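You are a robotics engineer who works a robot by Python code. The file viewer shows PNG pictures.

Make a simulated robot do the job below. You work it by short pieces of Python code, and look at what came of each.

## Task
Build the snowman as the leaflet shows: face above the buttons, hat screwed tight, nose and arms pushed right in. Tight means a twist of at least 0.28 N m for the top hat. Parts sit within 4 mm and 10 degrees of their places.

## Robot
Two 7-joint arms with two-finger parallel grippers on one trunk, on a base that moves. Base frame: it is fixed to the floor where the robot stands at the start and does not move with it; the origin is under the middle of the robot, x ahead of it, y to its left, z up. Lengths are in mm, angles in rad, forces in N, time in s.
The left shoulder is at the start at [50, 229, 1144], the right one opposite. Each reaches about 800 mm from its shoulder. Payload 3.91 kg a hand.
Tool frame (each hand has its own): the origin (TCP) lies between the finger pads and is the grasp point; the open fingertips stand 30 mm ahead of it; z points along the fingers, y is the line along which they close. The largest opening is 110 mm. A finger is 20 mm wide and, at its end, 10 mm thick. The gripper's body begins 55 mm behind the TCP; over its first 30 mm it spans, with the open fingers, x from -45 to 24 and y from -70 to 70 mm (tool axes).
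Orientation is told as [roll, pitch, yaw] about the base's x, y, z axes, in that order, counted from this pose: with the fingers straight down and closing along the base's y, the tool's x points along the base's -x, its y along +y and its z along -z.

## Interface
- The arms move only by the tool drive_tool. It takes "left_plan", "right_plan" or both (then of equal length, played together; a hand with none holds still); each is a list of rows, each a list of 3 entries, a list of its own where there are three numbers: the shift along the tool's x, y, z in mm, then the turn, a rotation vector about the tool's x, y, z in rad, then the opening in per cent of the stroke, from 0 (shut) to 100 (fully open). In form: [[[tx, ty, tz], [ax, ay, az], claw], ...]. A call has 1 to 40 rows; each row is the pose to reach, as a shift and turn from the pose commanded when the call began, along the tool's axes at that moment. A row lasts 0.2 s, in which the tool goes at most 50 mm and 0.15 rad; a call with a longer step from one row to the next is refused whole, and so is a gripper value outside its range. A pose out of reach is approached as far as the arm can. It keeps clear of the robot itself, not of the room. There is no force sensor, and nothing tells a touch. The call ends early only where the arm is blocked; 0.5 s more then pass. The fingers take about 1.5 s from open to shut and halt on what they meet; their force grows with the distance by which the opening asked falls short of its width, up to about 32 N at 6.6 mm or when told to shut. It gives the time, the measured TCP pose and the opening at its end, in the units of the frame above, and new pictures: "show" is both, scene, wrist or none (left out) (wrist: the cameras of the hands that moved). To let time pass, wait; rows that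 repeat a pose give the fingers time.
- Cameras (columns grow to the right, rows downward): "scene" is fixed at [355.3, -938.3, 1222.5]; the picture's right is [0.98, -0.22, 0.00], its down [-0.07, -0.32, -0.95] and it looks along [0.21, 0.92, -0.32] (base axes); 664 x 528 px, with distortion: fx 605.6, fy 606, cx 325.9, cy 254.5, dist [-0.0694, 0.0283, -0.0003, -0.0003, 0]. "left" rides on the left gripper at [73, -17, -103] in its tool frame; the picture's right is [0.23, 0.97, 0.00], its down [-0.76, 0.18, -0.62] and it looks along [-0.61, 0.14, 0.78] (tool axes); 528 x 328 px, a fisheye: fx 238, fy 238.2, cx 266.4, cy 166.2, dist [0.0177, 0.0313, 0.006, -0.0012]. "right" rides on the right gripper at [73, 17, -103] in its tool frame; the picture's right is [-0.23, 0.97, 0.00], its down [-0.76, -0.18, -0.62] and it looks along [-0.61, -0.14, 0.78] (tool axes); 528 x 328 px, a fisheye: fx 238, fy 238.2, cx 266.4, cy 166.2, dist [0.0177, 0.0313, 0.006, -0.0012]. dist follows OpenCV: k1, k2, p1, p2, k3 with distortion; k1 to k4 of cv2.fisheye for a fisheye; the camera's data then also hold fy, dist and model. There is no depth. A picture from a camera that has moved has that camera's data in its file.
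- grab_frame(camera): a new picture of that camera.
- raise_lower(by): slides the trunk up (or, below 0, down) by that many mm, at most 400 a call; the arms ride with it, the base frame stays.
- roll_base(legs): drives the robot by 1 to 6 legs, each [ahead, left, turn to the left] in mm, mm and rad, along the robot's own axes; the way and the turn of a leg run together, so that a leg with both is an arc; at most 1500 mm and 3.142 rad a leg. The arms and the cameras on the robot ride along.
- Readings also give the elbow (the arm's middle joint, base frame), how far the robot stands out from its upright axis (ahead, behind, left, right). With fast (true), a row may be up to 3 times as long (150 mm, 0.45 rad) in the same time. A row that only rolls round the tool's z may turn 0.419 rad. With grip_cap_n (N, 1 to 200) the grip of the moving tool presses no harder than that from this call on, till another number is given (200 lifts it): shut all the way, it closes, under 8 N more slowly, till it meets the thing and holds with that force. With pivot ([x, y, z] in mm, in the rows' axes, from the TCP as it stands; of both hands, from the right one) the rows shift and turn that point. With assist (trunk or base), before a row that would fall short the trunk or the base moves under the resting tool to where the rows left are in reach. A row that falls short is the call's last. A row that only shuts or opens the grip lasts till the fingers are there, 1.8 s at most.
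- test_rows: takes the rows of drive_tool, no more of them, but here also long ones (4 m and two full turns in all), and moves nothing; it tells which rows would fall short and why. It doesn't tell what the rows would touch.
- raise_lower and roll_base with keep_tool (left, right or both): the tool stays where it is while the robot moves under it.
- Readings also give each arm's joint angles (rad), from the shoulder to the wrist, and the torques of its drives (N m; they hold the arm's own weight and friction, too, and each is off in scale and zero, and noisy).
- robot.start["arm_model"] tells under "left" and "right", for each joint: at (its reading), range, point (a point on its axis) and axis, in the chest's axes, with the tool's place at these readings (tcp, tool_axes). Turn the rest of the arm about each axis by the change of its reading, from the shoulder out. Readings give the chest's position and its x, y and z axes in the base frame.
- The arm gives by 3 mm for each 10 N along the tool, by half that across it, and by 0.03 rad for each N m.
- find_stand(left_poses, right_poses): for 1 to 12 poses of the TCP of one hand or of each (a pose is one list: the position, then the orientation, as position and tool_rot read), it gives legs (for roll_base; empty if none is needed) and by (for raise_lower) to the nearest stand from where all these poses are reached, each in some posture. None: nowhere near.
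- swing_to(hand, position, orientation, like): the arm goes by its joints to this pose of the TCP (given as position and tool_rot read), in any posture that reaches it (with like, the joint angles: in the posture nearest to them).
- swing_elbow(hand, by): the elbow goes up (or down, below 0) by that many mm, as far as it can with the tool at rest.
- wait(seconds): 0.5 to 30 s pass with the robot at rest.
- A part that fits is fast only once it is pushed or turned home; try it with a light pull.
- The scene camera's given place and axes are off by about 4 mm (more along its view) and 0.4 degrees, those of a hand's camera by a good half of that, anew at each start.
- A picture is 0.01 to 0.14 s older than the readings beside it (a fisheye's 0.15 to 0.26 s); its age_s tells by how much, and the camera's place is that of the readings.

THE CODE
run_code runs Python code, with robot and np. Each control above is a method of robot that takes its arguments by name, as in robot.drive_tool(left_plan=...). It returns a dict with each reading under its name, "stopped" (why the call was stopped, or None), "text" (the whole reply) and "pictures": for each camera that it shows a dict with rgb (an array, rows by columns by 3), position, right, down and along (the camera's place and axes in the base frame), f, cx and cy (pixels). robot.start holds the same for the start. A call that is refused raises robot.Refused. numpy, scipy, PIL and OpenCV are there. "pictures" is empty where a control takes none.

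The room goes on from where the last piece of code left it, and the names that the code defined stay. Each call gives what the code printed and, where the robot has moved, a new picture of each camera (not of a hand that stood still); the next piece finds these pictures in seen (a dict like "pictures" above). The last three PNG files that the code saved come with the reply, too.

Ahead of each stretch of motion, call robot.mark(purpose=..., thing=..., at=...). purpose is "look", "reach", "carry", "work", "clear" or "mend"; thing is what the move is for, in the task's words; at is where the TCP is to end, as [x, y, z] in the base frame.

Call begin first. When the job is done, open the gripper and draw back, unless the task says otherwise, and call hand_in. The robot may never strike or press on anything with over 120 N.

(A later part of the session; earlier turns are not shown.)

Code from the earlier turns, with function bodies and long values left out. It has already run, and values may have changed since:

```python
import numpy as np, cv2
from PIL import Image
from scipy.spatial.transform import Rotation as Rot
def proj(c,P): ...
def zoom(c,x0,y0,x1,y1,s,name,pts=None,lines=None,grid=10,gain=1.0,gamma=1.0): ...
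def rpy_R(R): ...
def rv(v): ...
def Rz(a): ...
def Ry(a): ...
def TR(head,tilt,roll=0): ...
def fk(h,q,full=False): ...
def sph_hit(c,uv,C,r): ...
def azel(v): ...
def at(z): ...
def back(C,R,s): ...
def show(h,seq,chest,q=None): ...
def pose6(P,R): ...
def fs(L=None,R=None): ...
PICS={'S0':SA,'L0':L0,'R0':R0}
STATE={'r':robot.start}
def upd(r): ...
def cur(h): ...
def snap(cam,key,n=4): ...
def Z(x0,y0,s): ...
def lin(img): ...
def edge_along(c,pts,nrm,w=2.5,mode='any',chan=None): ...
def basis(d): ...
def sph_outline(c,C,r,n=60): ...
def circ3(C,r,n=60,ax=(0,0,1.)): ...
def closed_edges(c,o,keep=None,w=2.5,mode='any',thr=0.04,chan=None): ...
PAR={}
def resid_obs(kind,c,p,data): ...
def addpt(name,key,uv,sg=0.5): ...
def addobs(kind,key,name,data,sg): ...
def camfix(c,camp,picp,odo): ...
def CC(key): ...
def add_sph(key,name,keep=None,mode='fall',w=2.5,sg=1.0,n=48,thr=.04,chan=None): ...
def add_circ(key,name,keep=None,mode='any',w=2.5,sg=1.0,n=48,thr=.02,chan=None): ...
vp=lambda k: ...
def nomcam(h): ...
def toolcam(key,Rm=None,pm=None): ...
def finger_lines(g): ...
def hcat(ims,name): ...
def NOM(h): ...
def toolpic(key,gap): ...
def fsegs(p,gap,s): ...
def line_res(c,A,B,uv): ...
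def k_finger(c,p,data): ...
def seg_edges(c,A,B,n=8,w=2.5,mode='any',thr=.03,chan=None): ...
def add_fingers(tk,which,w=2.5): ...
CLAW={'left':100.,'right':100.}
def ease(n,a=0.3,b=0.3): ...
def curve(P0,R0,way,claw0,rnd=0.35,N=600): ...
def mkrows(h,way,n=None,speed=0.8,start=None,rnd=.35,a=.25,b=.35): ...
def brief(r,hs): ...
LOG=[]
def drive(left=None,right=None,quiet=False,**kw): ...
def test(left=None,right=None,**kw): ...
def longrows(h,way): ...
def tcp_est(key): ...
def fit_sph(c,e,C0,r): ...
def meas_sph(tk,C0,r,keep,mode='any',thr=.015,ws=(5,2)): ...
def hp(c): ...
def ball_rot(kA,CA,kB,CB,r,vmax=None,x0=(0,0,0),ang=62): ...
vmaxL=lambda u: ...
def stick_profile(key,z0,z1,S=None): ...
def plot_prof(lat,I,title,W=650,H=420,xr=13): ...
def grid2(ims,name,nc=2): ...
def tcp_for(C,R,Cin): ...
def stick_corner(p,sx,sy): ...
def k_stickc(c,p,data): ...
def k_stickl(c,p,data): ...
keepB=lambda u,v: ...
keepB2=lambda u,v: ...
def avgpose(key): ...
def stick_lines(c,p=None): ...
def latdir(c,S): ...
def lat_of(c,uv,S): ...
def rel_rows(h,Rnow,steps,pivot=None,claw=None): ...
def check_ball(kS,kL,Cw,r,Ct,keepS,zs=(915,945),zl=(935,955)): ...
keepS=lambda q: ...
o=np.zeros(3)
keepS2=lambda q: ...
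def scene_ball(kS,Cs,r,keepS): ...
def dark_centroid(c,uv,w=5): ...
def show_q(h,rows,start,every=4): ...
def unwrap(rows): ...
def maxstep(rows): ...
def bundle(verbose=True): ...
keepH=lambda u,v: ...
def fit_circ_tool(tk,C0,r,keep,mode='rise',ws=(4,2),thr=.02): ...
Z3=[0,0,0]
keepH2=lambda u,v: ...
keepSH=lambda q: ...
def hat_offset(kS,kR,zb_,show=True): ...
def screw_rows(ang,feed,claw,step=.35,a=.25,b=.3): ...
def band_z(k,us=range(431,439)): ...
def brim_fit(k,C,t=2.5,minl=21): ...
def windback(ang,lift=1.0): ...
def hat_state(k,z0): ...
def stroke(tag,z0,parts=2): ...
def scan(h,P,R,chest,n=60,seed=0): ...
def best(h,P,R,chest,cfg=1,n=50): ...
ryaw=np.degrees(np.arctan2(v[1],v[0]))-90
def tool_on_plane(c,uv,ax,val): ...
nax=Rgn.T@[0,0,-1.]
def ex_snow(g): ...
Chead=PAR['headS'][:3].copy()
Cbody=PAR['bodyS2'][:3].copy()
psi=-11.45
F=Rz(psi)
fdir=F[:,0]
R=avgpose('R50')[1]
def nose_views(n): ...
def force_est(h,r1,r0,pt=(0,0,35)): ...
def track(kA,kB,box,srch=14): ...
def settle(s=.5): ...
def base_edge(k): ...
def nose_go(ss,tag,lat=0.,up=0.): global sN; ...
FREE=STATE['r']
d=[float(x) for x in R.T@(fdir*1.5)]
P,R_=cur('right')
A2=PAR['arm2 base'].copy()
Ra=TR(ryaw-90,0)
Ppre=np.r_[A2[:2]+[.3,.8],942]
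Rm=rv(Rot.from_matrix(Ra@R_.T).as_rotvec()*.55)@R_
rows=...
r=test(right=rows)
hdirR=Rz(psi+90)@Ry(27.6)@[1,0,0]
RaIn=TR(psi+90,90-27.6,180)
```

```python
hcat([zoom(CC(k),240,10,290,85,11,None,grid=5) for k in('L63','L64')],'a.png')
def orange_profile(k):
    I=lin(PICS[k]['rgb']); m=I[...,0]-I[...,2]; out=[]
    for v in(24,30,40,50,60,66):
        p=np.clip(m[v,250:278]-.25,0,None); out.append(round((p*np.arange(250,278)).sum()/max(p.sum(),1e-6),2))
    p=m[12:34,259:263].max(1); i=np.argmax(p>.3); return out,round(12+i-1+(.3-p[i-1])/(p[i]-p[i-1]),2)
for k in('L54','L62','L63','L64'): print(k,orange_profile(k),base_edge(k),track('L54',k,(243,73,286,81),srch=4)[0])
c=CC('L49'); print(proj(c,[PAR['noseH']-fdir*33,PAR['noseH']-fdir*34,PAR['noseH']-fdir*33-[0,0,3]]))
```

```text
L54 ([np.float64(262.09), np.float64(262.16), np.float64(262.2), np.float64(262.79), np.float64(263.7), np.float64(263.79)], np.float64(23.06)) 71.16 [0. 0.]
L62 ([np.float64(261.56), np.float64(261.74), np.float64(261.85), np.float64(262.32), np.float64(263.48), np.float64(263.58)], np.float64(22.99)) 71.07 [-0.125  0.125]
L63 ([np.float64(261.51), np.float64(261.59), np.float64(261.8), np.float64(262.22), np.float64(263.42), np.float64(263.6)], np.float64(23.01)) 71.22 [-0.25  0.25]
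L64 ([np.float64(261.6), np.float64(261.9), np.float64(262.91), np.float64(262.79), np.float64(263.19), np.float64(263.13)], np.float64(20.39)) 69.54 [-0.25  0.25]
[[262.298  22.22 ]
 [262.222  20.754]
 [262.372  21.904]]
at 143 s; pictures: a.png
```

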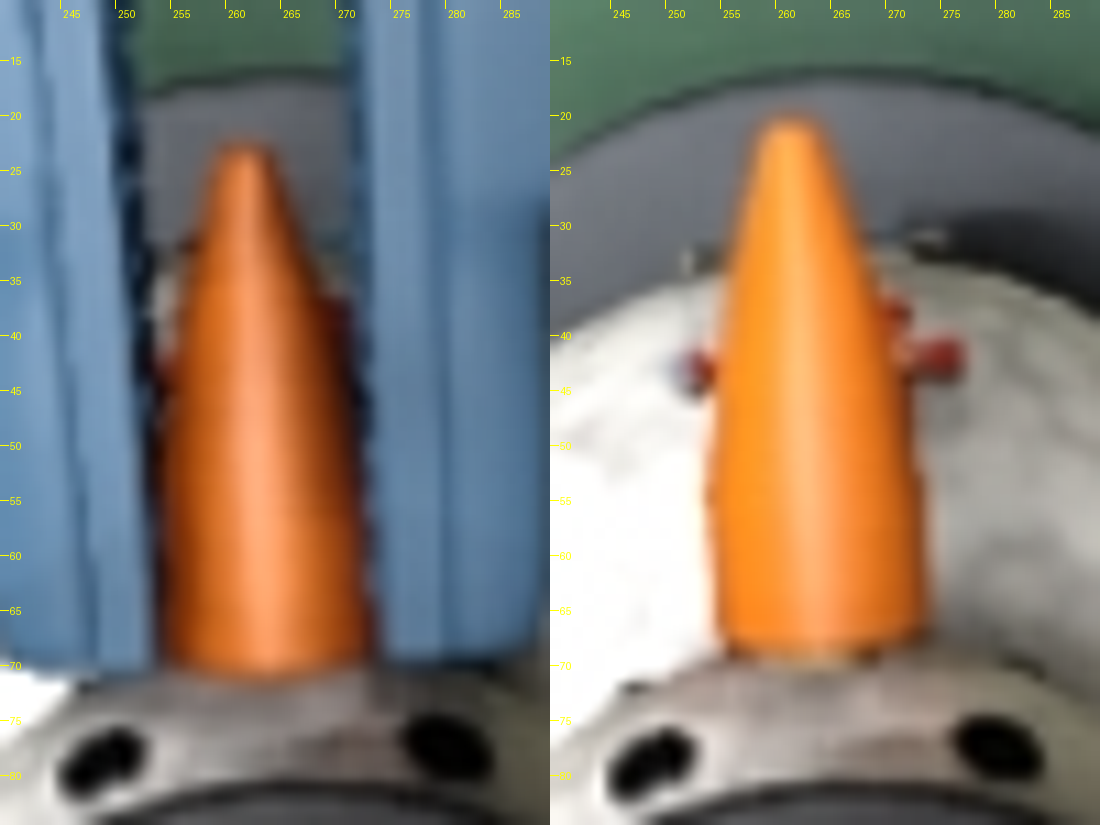

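```python
Pseat=np.array([628.3,-161.6,947.5]); Rns=R.copy()
print(np.degrees(rpy_R(Rns)),azel(Rns@nax))
P,R_=avgpose('R64')
Rm=rv(Rot.from_matrix(Rns@R_.T).as_rotvec()*.45)@R_
rows=mkrows('right',[(np.array([535,-285,1000.]),Rm,26),(Pseat-fdir*75+[0,0,2],Rns,28),(Pseat-fdir*22,Rns,28)],start=(P,R_),rnd=.5,speed=.85); print(len(rows))
r=test(right=rows)
if 'fall short' not in r['text']:
    robot.mark(purpose='mend',thing='nose, press it home again',at=[float(x) for x in Pseat])
    drive(right=rows); settle()
    snap('right','R65'); snap('scene','S65'); snap('left','L65')
    print(orange_profile('L65'),base_edge('L65'))
    hcat([zoom(CC('L65'),225,0,305,90,9,None,grid=5),zoom(CC('S65'),370,220,430,275,14,None,grid=5,pts=proj(CC('S65'),[PAR['noseH']+fdir*(1.2-s) for s in(0,10,20,33)]))],'a.png')
    zoom(CC('R65'),225,70,315,170,9,'b.png',gamma=.7)
```

```text
[ -0.22  -81.902 -11.07 ] [-11.404   0.101]
21
every row is in reach
t 147.4 stopped None chest [148.5, -173.3, 1143.2]
right [605.2, -158.6, 947.5] [-0.019, -1.427, -0.179] gap 30.5 
  q [1.874, -0.328, -2.386, 1.857, -2.436, 1.801, -0.511] tq [11.45, 2.87, 2.89, -1.22, -0.55, 0.8, 0.05] elbow [479.2, -292.0, 1216.3]
([np.float64(261.23), np.float64(261.61), np.float64(262.53), np.float64(262.59), np.float64(263.18), np.float64(263.1)], np.float64(20.18)) 69.33
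at 148 s; pictures: scene, right, a.png, b.png
```

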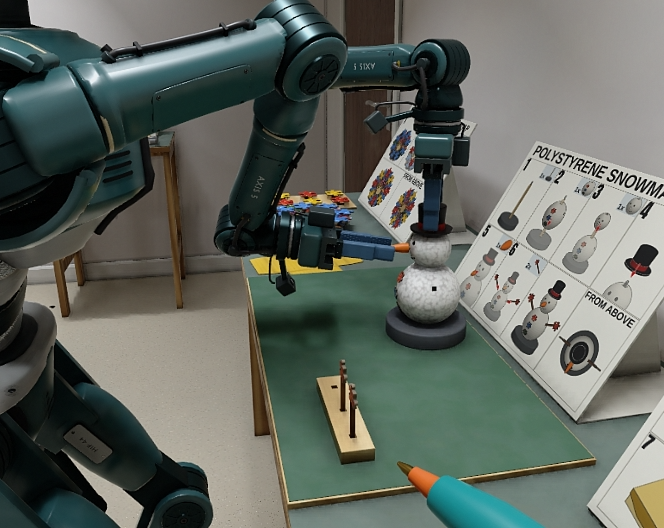

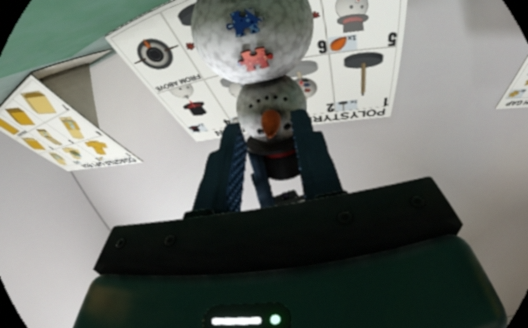

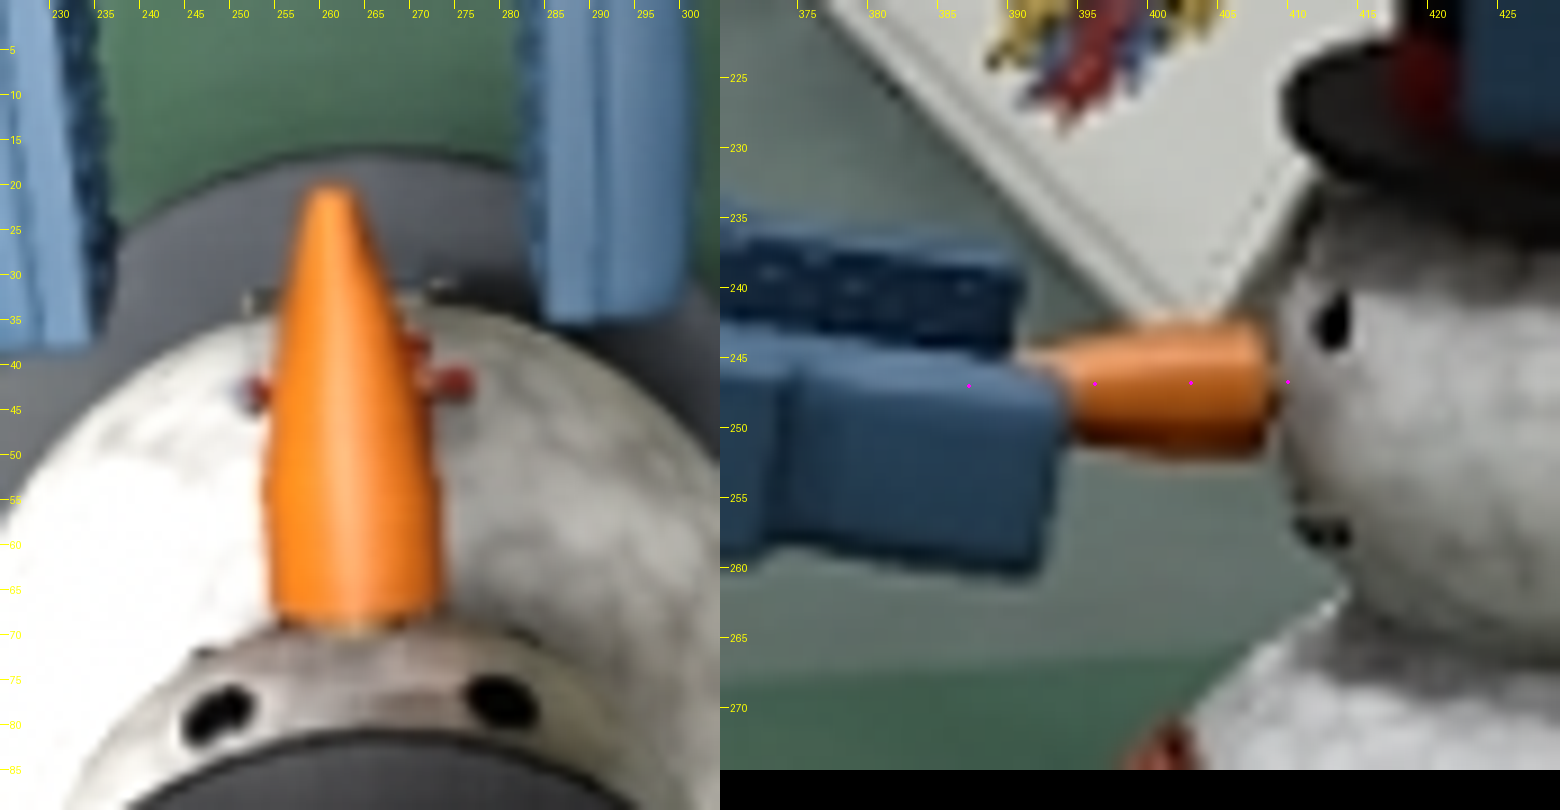

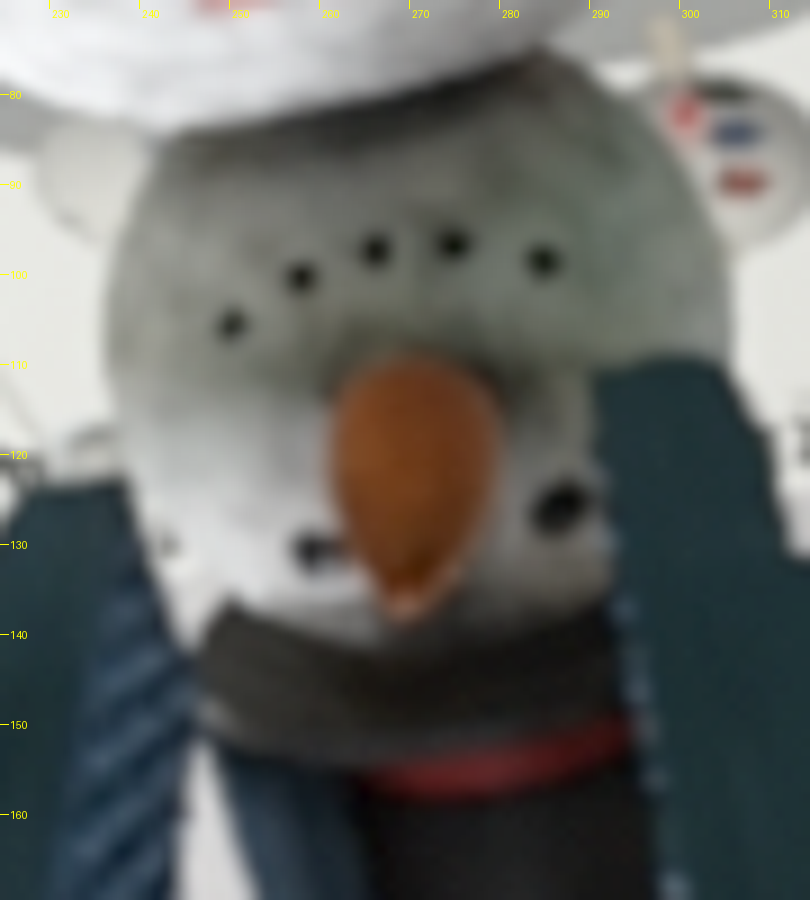

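```python
print(Pseat, Rns, fdir, F, nax, CLAW)
print(STATE['r'].keys())
print(cur('right'),cur('left'))
print(list(PICS.keys())[-20:])
```

```text
[ 628.3 -161.6  947.5] [[-0.138  0.196  0.971]
 [ 0.027  0.981 -0.194]
 [-0.99  -0.001 -0.141]] [ 0.98  -0.199 -0.   ] [[ 0.98   0.199  0.   ]
 [-0.199  0.98  -0.   ]
 [-0.     0.     1.   ]] [-0.143 -0.002  0.99 ] {'left': 0, 'right': 28.0}
dict_keys(['stopped', 'text', 't', 'left_position', 'left_tool_rot', 'left_finger_gap', 'left_joint angles', 'left_joint torques', 'left_elbow', 'right_position', 'right_tool_rot', 'right_finger_gap', 'right_joint angles', 'right_joint torques', 'right_elbow', 'trunk travel left (down, up)', 'robot x, y, heading', 'stands out', 'chest position', 'chest axes', 'pictures'])
(array([ 604.8, -158.6,  947.6]), array([[-0.141,  0.194,  0.971],
       [ 0.026,  0.981, -0.192],
       [-0.99 , -0.002, -0.143]])) (array([ 689.5, -173.5, 1008.4]), array([[-0.888,  0.46 ,  0.001],
       [ 0.46 ,  0.888,  0.   ],
       [-0.001,  0.001, -1.   ]]))
['L58', 'S58', 'L59', 'S59', 'L60', 'S60', 'R60', 'L61', 'S61', 'L62', 'S62', 'R62', 'L63', 'S63', 'R64', 'S64', 'L64', 'R65', 'S65', 'L65']
at 148 s; pictures: none, as the robot has not moved
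```

```python
hcat([zoom(CC('L65'),205,0,325,120,6,None,gamma=1.0),zoom(CC('R65'),200,60,330,190,5,None,gamma=.7)],'a.png')
Image.fromarray(PICS['S65']['rgb']).resize((1328,1056),Image.BICUBIC).save('b.png')
print([k for k in PICS.keys()])
```

```text
['S0', 'L0', 'R0', 'L1', 'R1', 'S1', 'TL0', 'TL1', 'TR0', 'TR1', 'L2', 'S2', 'TL2', 'L3', 'TL3', 'L4', 'TL4', 'L5', 'S5', 'TL5', 'L6', 'TL6', 'L7', 'TL7', 'L8', 'TL8', 'L9', 'TL9', 'L10', 'S10', 'TL10', 'L11', 'S11', 'TL11', 'L12', 'S12', 'TL12', 'L13', 'S13', 'TL13', 'L14', 'S14', 'TL14', 'L15', 'R15', 'S15', 'TR15', 'TL15', 'L16', 'R16', 'TR16', 'TL16', 'S16', 'L17', 'R17', 'TR17', 'TL17', 'R18', 'S18', 'TR18', 'R19', 'S19', 'TR19', 'R20', 'S20', 'TR20', 'R21', 'S21', 'TR21', 'L22', 'R22', 'S22', 'TL22', 'L23', 'R23', 'S23', 'L24', 'R24', 'S24', 'R25', 'S25', 'TR25', 'R26', 'TR26', 'S27', 'L27', 'S28', 'L28', 'S29', 'L29', 'S30', 'S31', 'S32', 'S33', 'S34', 'S35', 'S36_0', 'S36_1', 'S37', 'S38_0', 'S38_1', 'S39', 'S40', 'S41_0', 'S41_1', 'S42', 'S43', 'L43', 'S44', 'L44', 'R44', 'R45', 'S45', 'L45', 'R46', 'S46', 'TR46', 'R47', 'S47', 'TR47', 'R48', 'S48', 'TR48', 'R49', 'S49', 'L49', 'TR49', 'R50', 'S50', 'L50', 'R51', 'S51', 'L51', 'R52', 'S52', 'L52', 'R53', 'S53', 'L53', 'R54', 'S54', 'L54', 'R55', 'S55', 'L55', 'R56', 'S56', 'L56', 'L57', 'S57', 'R57', 'L58', 'S58', 'L59', 'S59', 'L60', 'S60', 'R60', 'L61', 'S61', 'L62', 'S62', 'R62', 'L63', 'S63', 'R64', 'S64', 'L64', 'R65', 'S65', 'L65']
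at 148 s; pictures: a.png, b.png
```

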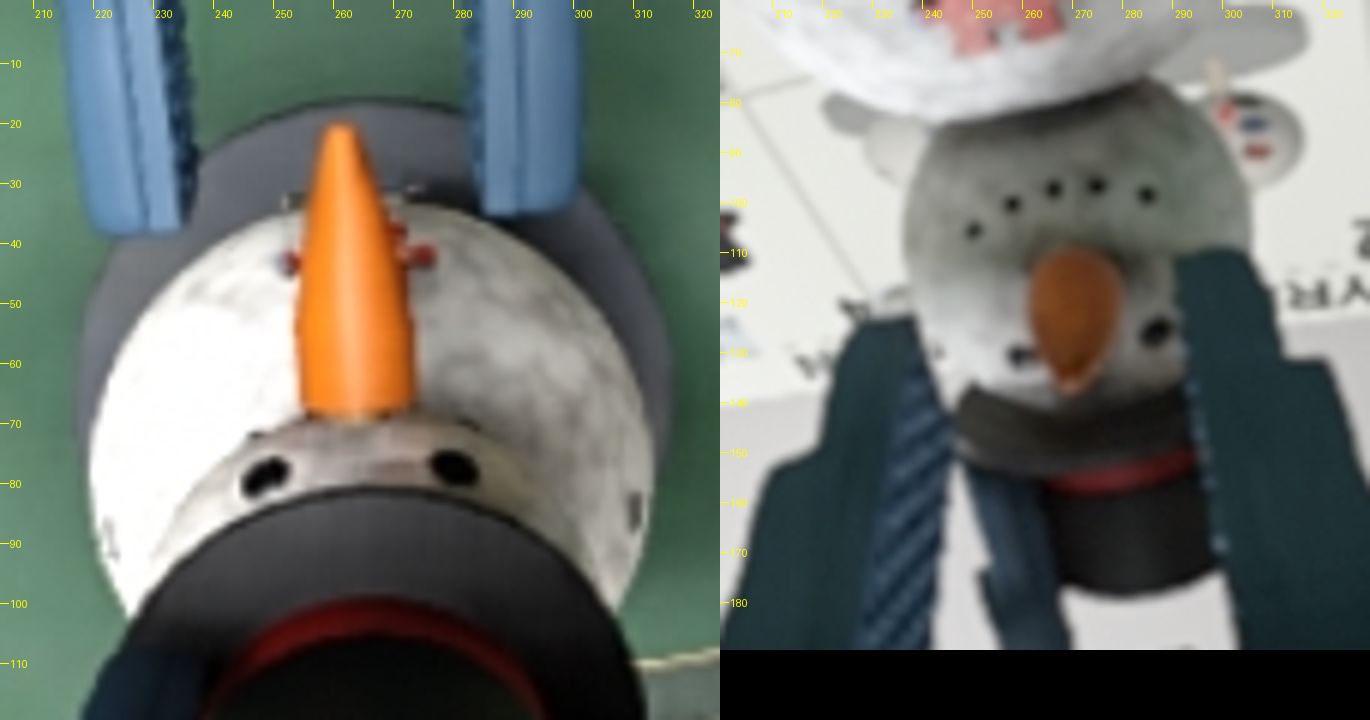

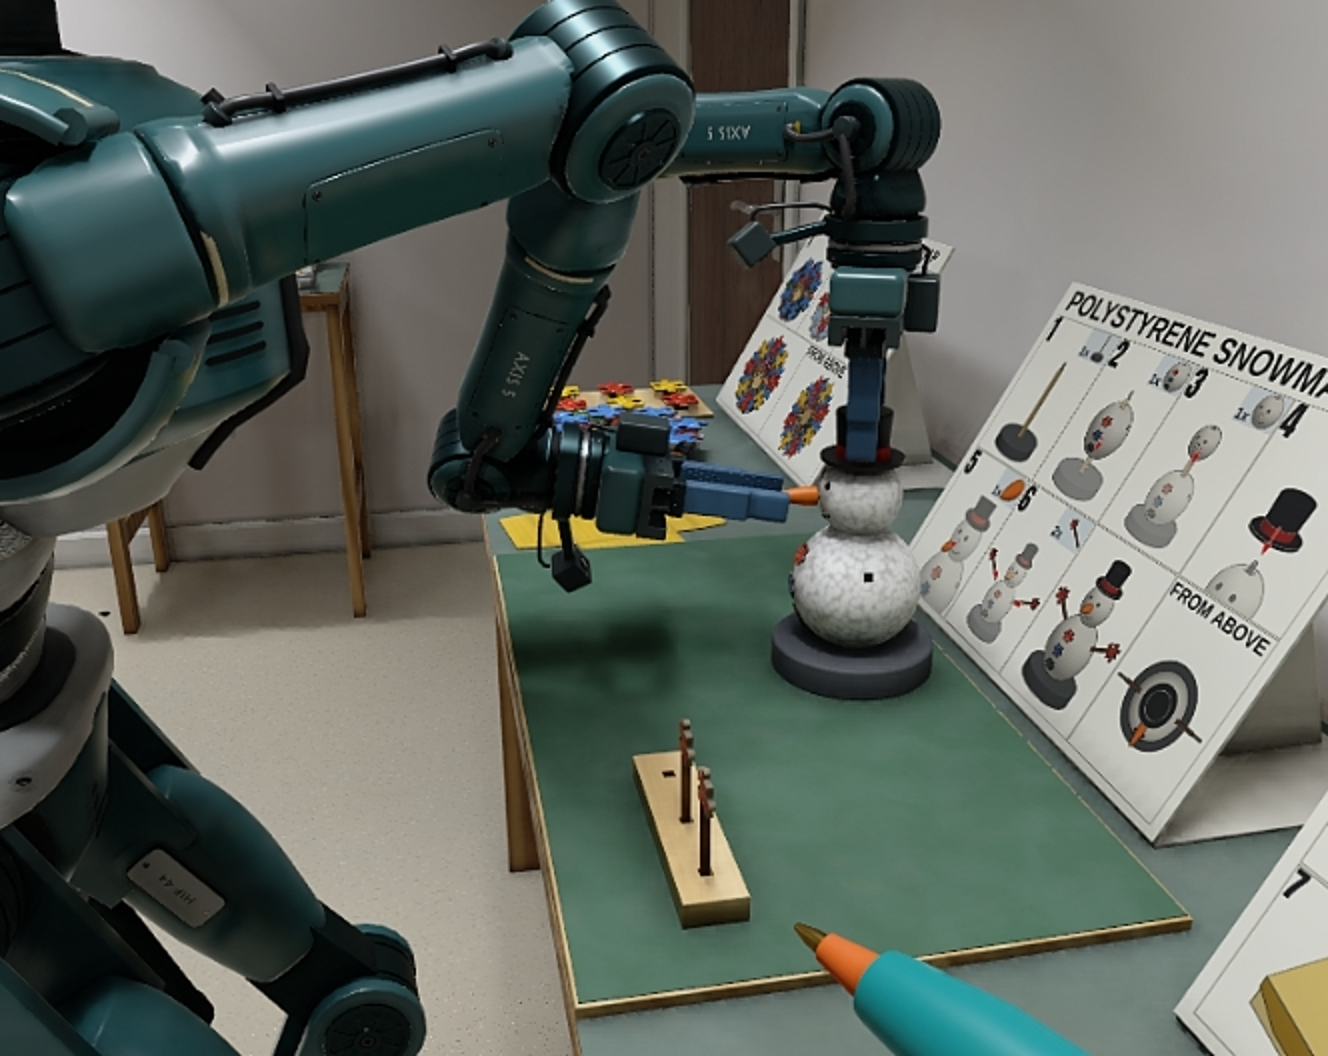

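```python
for n in range(50,66):
    k=f'L{n}'
    if k in PICS:
        try: print(k,base_edge(k),orange_profile(k))
        except Exception as e: print(k,e)
for r in LOG[-45:]:
    p=np.array(r['right_position']); print(round(r['t'],1),np.round(F.T@(p-Pseat),1),r['right_finger_gap'],np.round(r['right_tool_rot'],3),np.round(F.T@force_est('right',r,FREE),1), np.round(r['left_position'],1))
ims=[zoom(CC(f'L{n}'),245,50,285,90,6,None,gamma=1.0) for n in (54,55,56,57,58)]
hcat(ims,'a.png')
ims=[zoom(CC(f'L{n}'),245,50,285,90,6,None,gamma=1.0) for n in (59,60,61,62,63)]
hcat(ims,'b.png')
```

```text
L50 58.15 ([np.float64(262.78), np.float64(263.58), np.float64(264.27), np.float64(264.46), np.float64(265.09), np.float64(0.0)], np.float64(14.81))
L51 63.4 ([np.float64(261.52), np.float64(261.73), np.float64(262.31), np.float64(263.11), np.float64(263.6), np.float64(263.51)], np.float64(13.99))
L52 71.15 ([np.float64(262.17), np.float64(262.23), np.float64(262.26), np.float64(262.76), np.float64(263.71), np.float64(263.76)], np.float64(23.2))
L53 71.17 ([np.float64(262.13), np.float64(262.2), np.float64(262.27), np.float64(262.82), np.float64(263.7), np.float64(263.8)], np.float64(23.13))
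L54 71.16 ([np.float64(262.09), np.float64(262.16), np.float64(262.2), np.float64(262.79), np.float64(263.7), np.float64(263.79)], np.float64(23.06))
L55 71.09 ([np.float64(261.88), np.float64(262.07), np.float64(262.03), np.float64(262.53), np.float64(263.51), np.float64(263.69)], np.float64(22.97))
L56 67.72 ([np.float64(261.73), np.float64(261.63), np.float64(262.05), np.float64(262.51), np.float64(263.6), np.float64(263.5)], np.float64(18.87))
L57 58.17 ([np.float64(262.74), np.float64(263.56), np.float64(264.35), np.float64(264.62), np.float64(265.12), np.float64(0.0)], np.float64(15.13))
L58 68.7 ([np.float64(260.92), np.float64(261.05), np.float64(261.51), np.float64(261.75), np.float64(262.5), np.float64(262.35)], np.float64(19.58))
L59 69.76 ([np.float64(261.05), np.float64(261.02), np.float64(261.81), np.float64(261.96), np.float64(262.56), np.float64(262.9)], np.float64(21.27))
L60 71.15 ([np.float64(261.53), np.float64(261.67), np.float64(261.84), np.float64(262.29), np.float64(263.43), np.float64(263.57)], np.float64(23.06))
L61 71.19 ([np.float64(261.63), np.float64(261.7), np.float64(261.92), np.float64(262.37), np.float64(263.51), np.float64(263.69)], np.float64(22.91))
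L62 71.07 ([np.float64(261.56), np.float64(261.74), np.float64(261.85), np.float64(262.32), np.float64(263.48), np.float64(263.58)], np.float64(22.99))
L63 71.22 ([np.float64(261.51), np.float64(261.59), np.float64(261.8), np.float64(262.22), np.float64(263.42), np.float64(263.6)], np.float64(23.01))
L64 69.54 ([np.float64(261.6), np.float64(261.9), np.float64(262.91), np.float64(262.79), np.float64(263.19), np.float64(263.13)], np.float64(20.39))
L65 69.33 ([np.float64(261.23), np.float64(261.61), np.float64(262.53), np.float64(262.59), np.float64(263.18), np.float64(263.1)], np.float64(20.18))
91.3 [ 52.4  -2.1 -65.6] 91.9 [-0.004 -1.101  0.144] [-1.6  1.2  1.6] [ 688.7 -173.1 1009. ]
95.9 [ 52.4  -2.1 -65.8] 91.9 [-0.004 -1.101  0.144] [-3.3  0.6  2.5] [ 688.4 -173.5 1009. ]
98.1 [ 52.5  -2.2 -65.9] 91.9 [-0.004 -1.101  0.144] [-2.7  0.5  2.8] [ 689.3 -173.  1007.5]
100.3 [ 52.3  -2.2 -66. ] 91.9 [-0.005 -1.103  0.141] [-0.9  4.6  1.5] [ 688.4 -173.5 1007.8]
101.1 [ 52.3  -2.  -66. ] 91.9 [-0.005 -1.103  0.143] [-1.3  4.5  2. ] [ 688.5 -173.6 1007.7]
103.2 [ 52.3  -2.  -66. ] 91.9 [-0.003 -1.101  0.146] [-2.2  1.3  2.3] [ 688.5 -173.2 1007.9]
104.1 [ 52.3  -2.  -66. ] 91.9 [-0.003 -1.101  0.146] [-2.3  1.7  1.8] [ 688.9 -173.3 1008. ]
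104.9 [ 52.4  -2.  -66. ] 91.9 [-0.003 -1.101  0.146] [-1.4  2.7  1.7] [ 689.5 -172.4 1007.8]
106.1 [ 52.3  -2.  -66. ] 91.9 [-0.003 -1.101  0.146] [-2.2  1.3  2. ] [ 689.4 -172.6 1007.8]
106.7 [ 52.3  -2.  -66. ] 91.9 [-0.003 -1.101  0.146] [-2.5  1.6  2.1] [ 689.3 -172.6 1007.8]
107.5 [ 52.3  -2.  -66. ] 91.9 [-0.003 -1.101  0.142] [-2.2  1.   2.4] [ 689.4 -172.6 1007.7]
108.0 [ 52.3  -2.4 -65.9] 109.9 [-0.005 -1.102  0.151] [-2.5  1.3  2.4] [ 689.2 -172.6 1007.8]
111.8 [ -77.7 -173.4  -29.6] 30.8 [ 0.001  0.136 -0.048] [-2.1  4.2  3.1] [ 689.3 -172.7 1007.8]
113.6 [ -80.3 -174.   -90.4] 25.3 [ 0.001  0.144 -0.041] [-2.2  4.3  3.1] [ 689.4 -172.7 1007.8]
114.5 [ -79.2 -172.6  -90.1] 12.4 [ 0.001  0.143 -0.041] [-2.5  4.2  2.7] [ 689.5 -172.7 1007.8]
116.5 [ -79.1 -170.7  -35.4] 12.4 [ 0.001  0.144 -0.041] [-2.   4.5  1.9] [ 689.6 -172.7 1007.8]
120.6 [-23.7  -1.8   0.5] 12.4 [-0.001 -1.428 -0.185] [0.2 0.1 0.1] [ 689.6 -172.7 1007.8]
121.5 [-13.9   1.9   1.2] 12.4 [-0.006 -1.429 -0.191] [ 0.7  0.3 -0.3] [ 689.6 -172.7 1007.8]
122.8 [-4.6  0.8  0.7] 12.4 [-0.006 -1.429 -0.192] [1.8 0.4 0.1] [ 689.6 -172.7 1007.8]
123.7 [-1.1 -0.9  1.4] 12.4 [-0.009 -1.424 -0.186] [8.6 1.6 1. ] [ 689.8 -172.7 1007.8]
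124.2 [-0.3  0.6  1. ] 12.4 [-0.011 -1.426 -0.186] [ 8.5  2.9 -0.4] [ 689.8 -172.6 1007.1]
124.9 [1.3 1.  0.4] 12.3 [-0.011 -1.427 -0.182] [13.9  2.2 -1.6] [ 691.1 -173.1 1008.3]
125.8 [1.4 1.1 0.4] 12.3 [-0.007 -1.429 -0.189] [ 3.9  1.  -0.5] [ 691.1 -173.  1008.3]
126.3 [1.3 1.1 0.4] 12.3 [-0.006 -1.428 -0.191] [3.2 0.4 0.1] [ 691.  -173.1 1008.3]
127.1 [-2.3  0.4  0.3] 12.3 [-0.004 -1.431 -0.194] [-1.2 -0.2 -0.3] [ 690.1 -172.9 1007.6]
127.6 [-2.6  0.5  0.2] 12.3 [-0.005 -1.431 -0.192] [ 0.9  0.3 -1.5] [ 690.1 -172.9 1007.6]
128.9 [-14.8   2.    1. ] 12.3 [-0.008 -1.427 -0.19 ] [-0.2  0.2 -0.1] [ 690.  -172.9 1007.6]
129.4 [-15.5   2.3   0.8] 12.3 [-0.007 -1.428 -0.191] [0. 0. 0.] [ 690.  -172.9 1007.6]
130.8 [-0.8  1.5  0.6] 12.3 [-0.005 -1.428 -0.193] [ 2.7  0.3 -0.3] [ 690.  -172.9 1007.5]
131.3 [-0.8  1.5  0.7] 12.3 [-0.007 -1.428 -0.193] [ 0.5 -0.2  0.3] [ 689.9 -172.9 1007.5]
132.0 [-0.4  0.   0.8] 12.3 [-0.007 -1.428 -0.191] [ 2.3  0.4 -0.4] [ 690.  -172.9 1007.5]
132.5 [-0.3 -0.1  0.8] 12.3 [-0.007 -1.428 -0.191] [ 1.3 -0.   0. ] [ 689.9 -173.  1007.5]
133.1 [ 0.4 -0.3 -0.2] 12.3 [-0.005 -1.428 -0.191] [ 3.3 -0.3  0.2] [ 690.  -173.  1007.5]
133.6 [ 0.3 -0.4 -0.2] 12.3 [-0.007 -1.428 -0.191] [ 3.7 -0.7  0.2] [ 689.9 -172.9 1007.5]
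134.0 [ 0.4 -0.3 -0.2] 12.3 [-0.006 -1.428 -0.189] [ 8.2  0.8 -0.8] [ 689.9 -172.9 1007.5]
134.5 [ 0.4 -0.3 -0.2] 12.3 [-0.009 -1.427 -0.187] [ 7.3  0.7 -0.2] [ 690.  -172.9 1007.5]
135.2 [ 0.4 -0.3 -0.2] 12.3 [-0.005 -1.428 -0.19 ] [ 1.  -0.8  0.9] [ 689.9 -173.  1007.5]
135.7 [ 0.3 -0.4 -0.2] 12.3 [-0.005 -1.428 -0.191] [ 1.3 -0.2  0.4] [ 689.9 -172.9 1007.5]
136.3 [ 0.1 -0.4 -0.2] 12.3 [-0.004 -1.429 -0.192] [-4.8 -1.1  1.5] [ 689.7 -172.9 1007.5]
136.8 [-0.1 -0.4 -0.2] 12.3 [-0.004 -1.429 -0.192] [-2.7 -0.6  0.6] [ 690.  -173.6 1008.5]
137.5 [-1.1  0.3 -0.5] 28.3 [-0.005 -1.429 -0.192] [0.9 0.2 0.1] [ 690.1 -173.5 1008.5]
142.4 [ -64.9 -272.7   -3.2] 24.7 [-0.001  0.001 -1.612] [-1.1  5.   0.6] [ 689.7 -173.5 1008.5]
142.9 [ -65.  -272.7   -3.2] 24.7 [ 0.002 -0.001 -1.613] [-1.2  4.9  1. ] [ 689.7 -173.5 1008.4]
147.4 [-23.2  -1.6   0. ] 30.5 [-0.019 -1.427 -0.179] [ 1.1 -0.  -0.2] [ 689.5 -173.5 1008.4]
147.9 [-23.6  -1.7   0.1] 30.5 [-0.015 -1.427 -0.18 ] [ 0.8 -0.4  0. ] [ 689.5 -173.5 1008.4]
at 148 s; pictures: a.png, b.png
```

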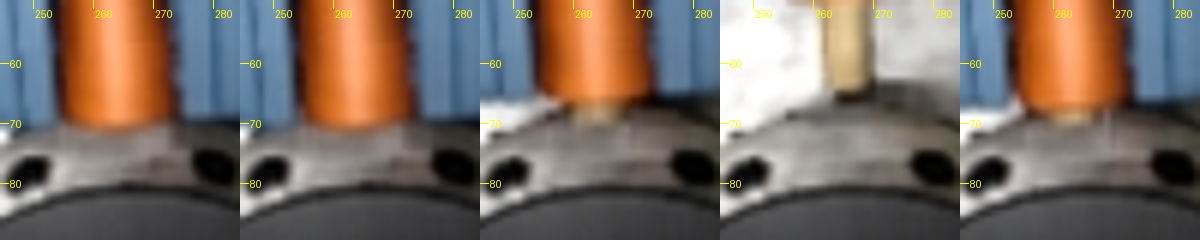

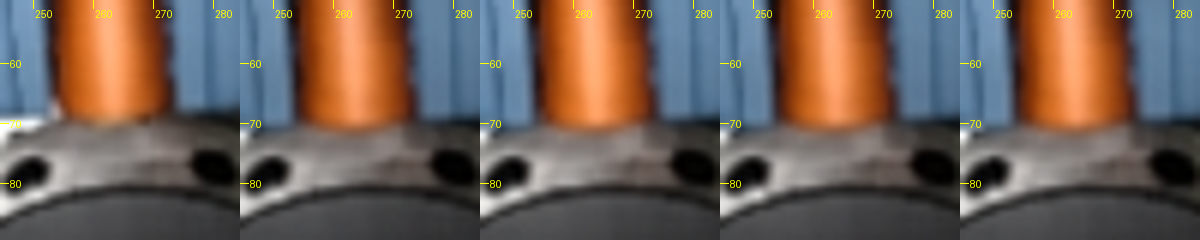

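```python
P,R=cur('right')
tgt=P+F@[19.6,2.2,-0.2]
robot.mark(purpose='mend',thing='nose',at=[float(x) for x in tgt])
e=ease(5,.3,.4)
drive(right=rel_rows('right',R,[(F@[19.6*s,2.2*min(1,s*1.6),-0.2*s],o,28-8*s) for s in e]))
settle()
snap('left','L66');snap('right','R66');snap('scene','S66')
print(F.T@(cur('right')[0]-Pseat),base_edge('L66'),orange_profile('L66'))
hcat([zoom(CC('L66'),225,10,305,90,8,None),zoom(CC('R66'),225,70,315,170,7,None,gamma=.7)],'a.png')
```

```text
t 149.6 stopped None chest [148.4, -173.1, 1142.5]
right [628.4, -159.2, 946.2] [-0.02, -1.429, -0.179] gap 22.0 
  q [1.859, -0.286, -2.386, 1.81, -2.485, 1.763, -0.565] tq [11.9, 2.53, 3.41, -1.62, -0.48, 0.88, 0.0] elbow [483.1, -304.0, 1209.8]
[-0.476  2.352 -1.2  ] 69.11 ([np.float64(261.23), np.float64(261.57), np.float64(262.17), np.float64(262.61), np.float64(263.41), np.float64(263.24)], np.float64(20.15))
at 150 s; pictures: scene, right, a.png
```

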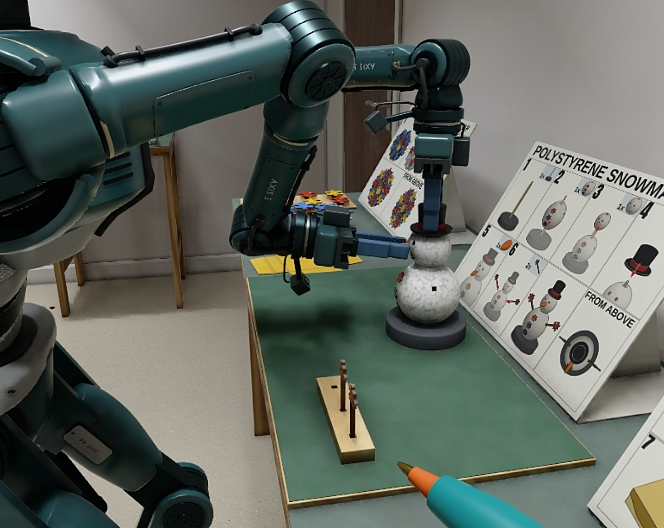

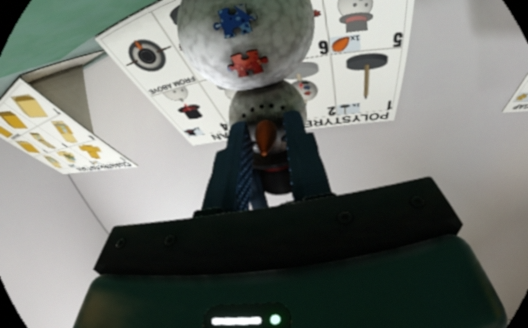

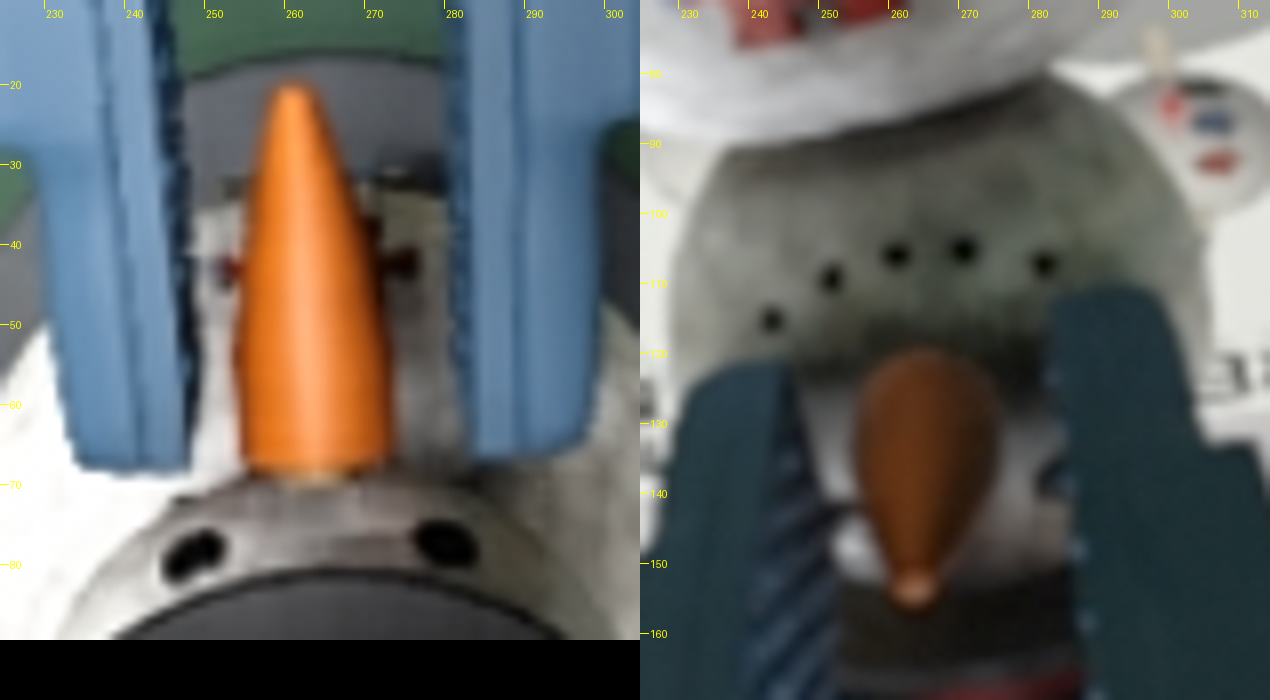

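```python
c=CC('L66')
def onz(c,uv,z): return F.T@(tool_on_plane(c,uv,2,z)-Chead)
print('Chead',Chead,'cam',F.T@(c['position']-Chead))
print('nose base top',onz(c,(263.3,69.1),Chead[2]+6.5),'seated',onz(c,(263.5,71.17),Chead[2]+6.5))
print('tip',onz(c,(261.2,20.15),Chead[2]))
for uv in[(247,68.8),(234,68),(283.5,67),(297,66)]: print(uv,onz(c,uv,Chead[2]+8.5))
hcat([zoom(CC('L60'),225,45,305,85,8,None),zoom(CC('L66'),225,45,305,85,8,None)],'a.png')
hcat([zoom(CC('S60'),385,225,430,270,14,None,grid=5),zoom(CC('S66'),385,225,430,270,14,None,grid=5)],'b.png')
```

```text
Chead [ 689.933 -172.234  944.624] cam [-74.932   3.586 167.329]
nose base top [-31.384   0.09    6.5  ] seated [-29.894   0.15    6.5  ]
tip [-64.231   0.342   0.   ]
(247, 68.8) [-32.789 -10.771   8.5  ]
(234, 68) [-34.011 -19.469   8.5  ]
(283.5, 67) [-32.864  13.704   8.5  ]
(297, 66) [-33.371  22.789   8.5  ]
at 150 s; pictures: a.png, b.png
```

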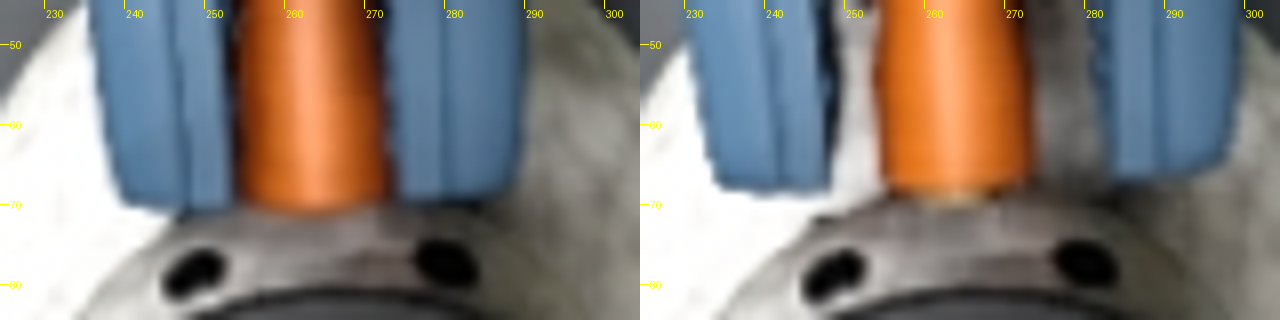

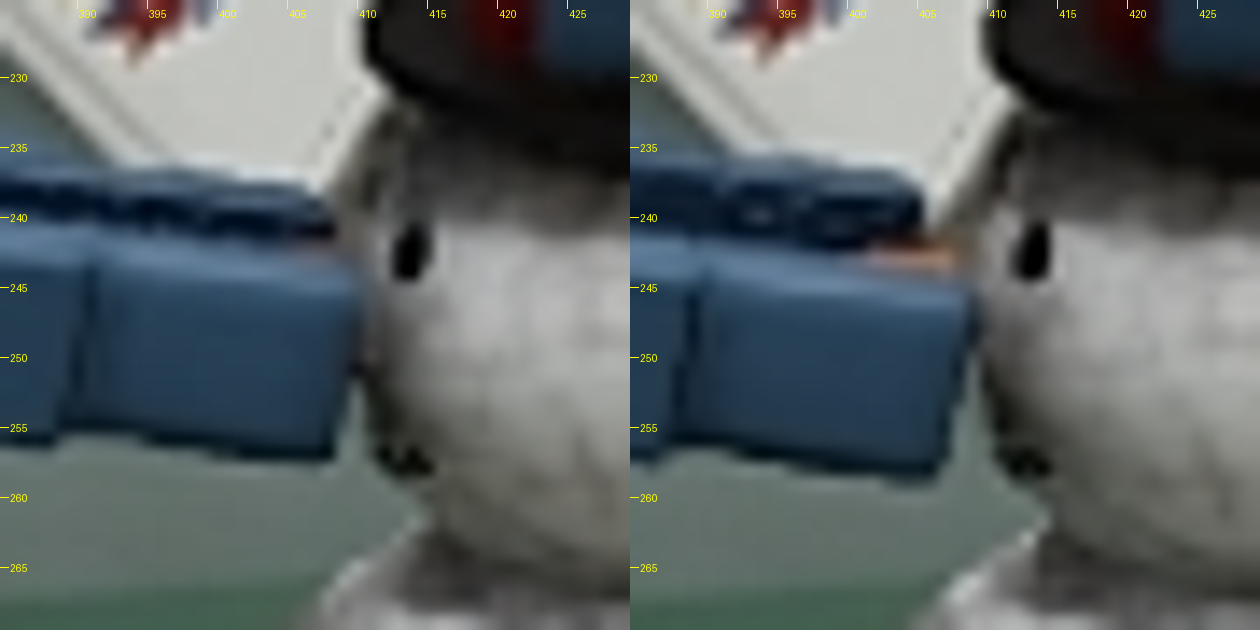

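```python
k=toolpic('R66',22.0); c=CC(k)
for uv in[(246,121.5),(283,111.5)]: print('finger',tool_on_plane(c,uv,2,30))
for uv in[(255.3,133),(275.3,130),(265.3,131.5)]: print('nose',tool_on_plane(c,uv,2,24))
print('tip',tool_on_plane(c,(263.5,154),2,-2))
zoom(c,225,90,315,170,9,'a.png',lines=[proj(c,L) for L in finger_lines(22.0)],gamma=.6)
```

```text
finger [  8.752 -11.62   30.   ]
finger [10.227 12.094 30.   ]
nose [ 2.688 -6.994 24.   ]
nose [ 1.948  5.329 24.   ]
nose [ 2.303 -0.812 24.   ]
tip [ 4.164 -1.343 -2.   ]
at 150 s; pictures: a.png
```

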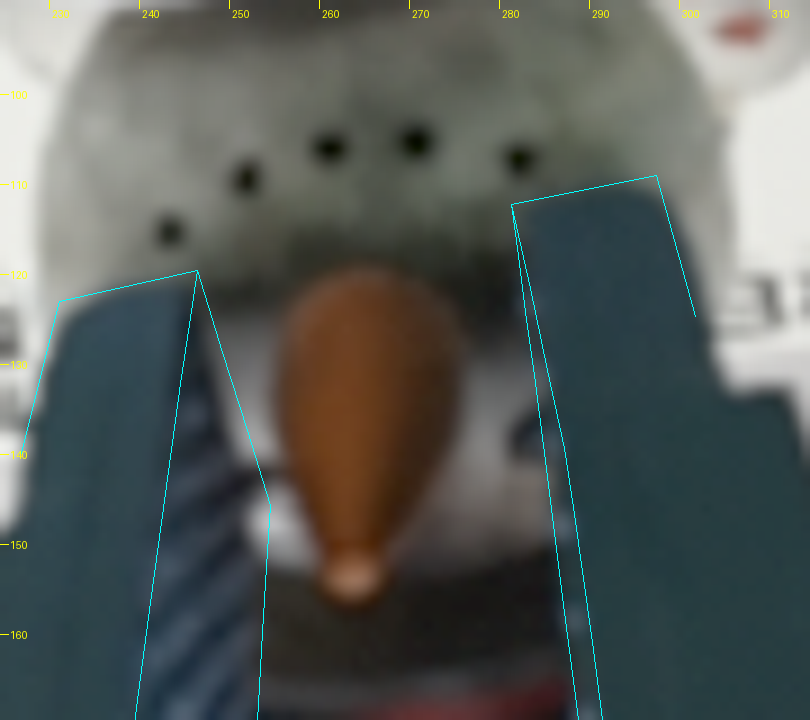

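```python
P,R=cur('right')
robot.mark(purpose='mend',thing='nose',at=[float(x) for x in P+F@[-14,-1.1,0]])
drive(right=rel_rows('right',R,[(F@[0,-1.1,0],o,14),(F@[0,-1.1,0],o,0)]),quiet=True)
snap('left','L67')
print(STATE['r']['right_finger_gap'],F.T@(cur('right')[0]-Pseat),base_edge('L67'),orange_profile('L67'))
r0=STATE['r']
drive(right=rel_rows('right',R,[(F@[-s,0,0],o,0) for s in(1,4,8.5,12.5,14)]),quiet=True)
settle(); FREE=STATE['r']
snap('left','L68');snap('right','R68');snap('scene','S68')
print(F.T@(cur('right')[0]-Pseat),STATE['r']['right_tool_rot'],STATE['r']['right_finger_gap'],F.T@force_est('right',r0,FREE))
hcat([zoom(CC('L67'),240,15,290,85,8,None),zoom(CC('L68'),240,15,290,85,8,None),zoom(CC('L57'),240,15,290,85,8,None)],'a.png')
hcat([zoom(CC('R68'),240,90,295,160,9,None,gamma=.7),zoom(CC('R57'),240,90,295,160,9,None,gamma=.7)],'b.png')
```

```text
12.4 [-2.119  0.387 -0.3  ] 69.01 ([np.float64(262.03), np.float64(261.92), np.float64(262.29), np.float64(262.81), np.float64(263.62), np.float64(263.61)], np.float64(20.61))
[-16.868   0.665  -0.9  ] [-0.021, -1.431, -0.176] 12.4 [-0.616 -0.069  0.143]
at 153 s; pictures: scene, right, a.png, b.png
```

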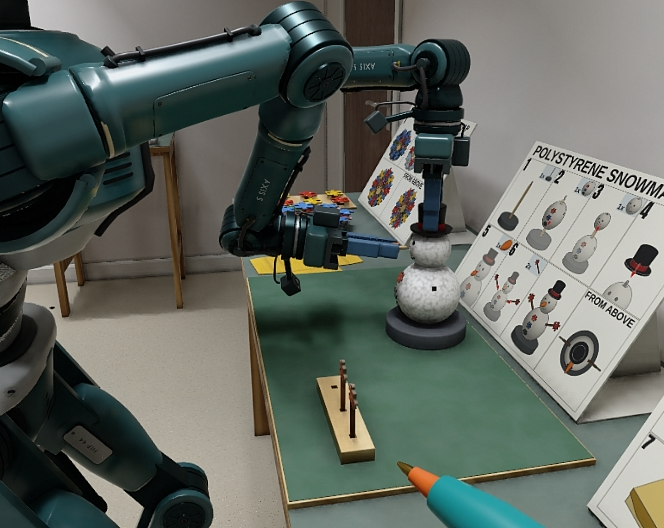

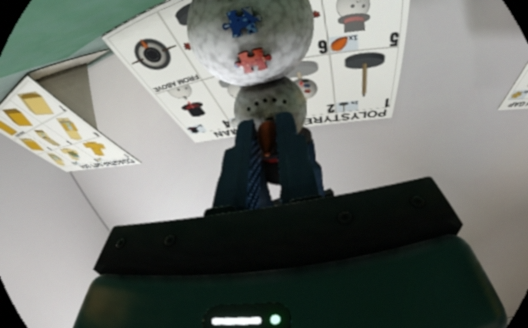

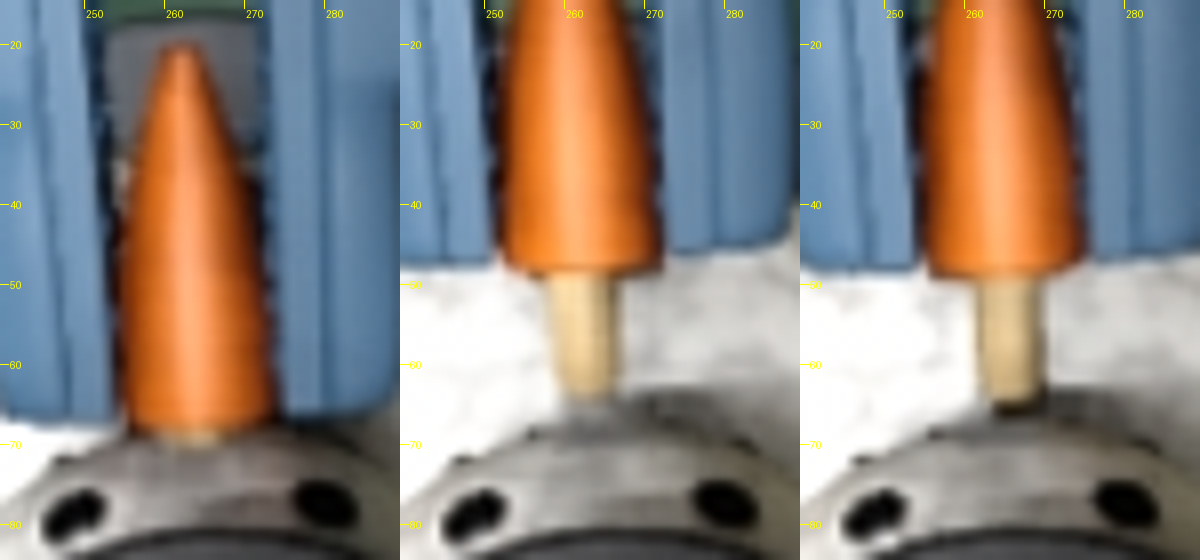

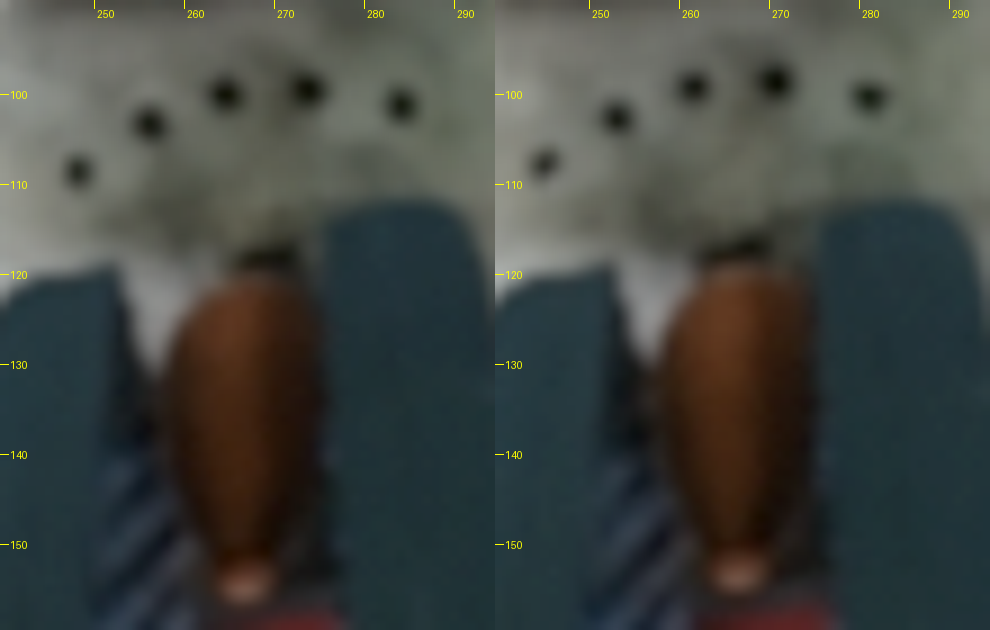

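```python
P,R=cur('right')
robot.mark(purpose='work',thing='nose',at=[float(x) for x in P+F@[17,.4,0]])
drive(right=rel_rows('right',R,[(F@[s,l,0],o,0) for s,l in((1.2,.3),(3.5,.5),(7,.5),(11,.5),(14,.5),(16,.5),(17.5,.5),(18.3,.5))]),quiet=True)
settle()
snap('left','L69');snap('scene','S69')
print(F.T@(cur('right')[0]-Pseat),STATE['r']['right_tool_rot'],STATE['r']['right_finger_gap'],F.T@force_est('right',STATE['r'],FREE),base_edge('L69'),orange_profile('L69'),STATE['r']['left_position'])
print('head shift',track('S68','S69',(414,236,450,262)))
hcat([zoom(CC('L69'),240,15,290,85,8,None),zoom(CC('L61'),240,15,290,85,8,None)],'a.png')
```

```text
[-0.297  0.96  -0.2  ] [-0.022, -1.425, -0.177] 12.4 [3.887 1.233 0.744] 71.25 ([np.float64(261.56), np.float64(261.64), np.float64(261.99), np.float64(262.37), np.float64(263.35), np.float64(263.41)], np.float64(22.95)) [689.3, -172.4, 1008.3]
head shift (array([0.125, 0.   ]), 0.99)
at 155 s; pictures: scene, right, a.png
```

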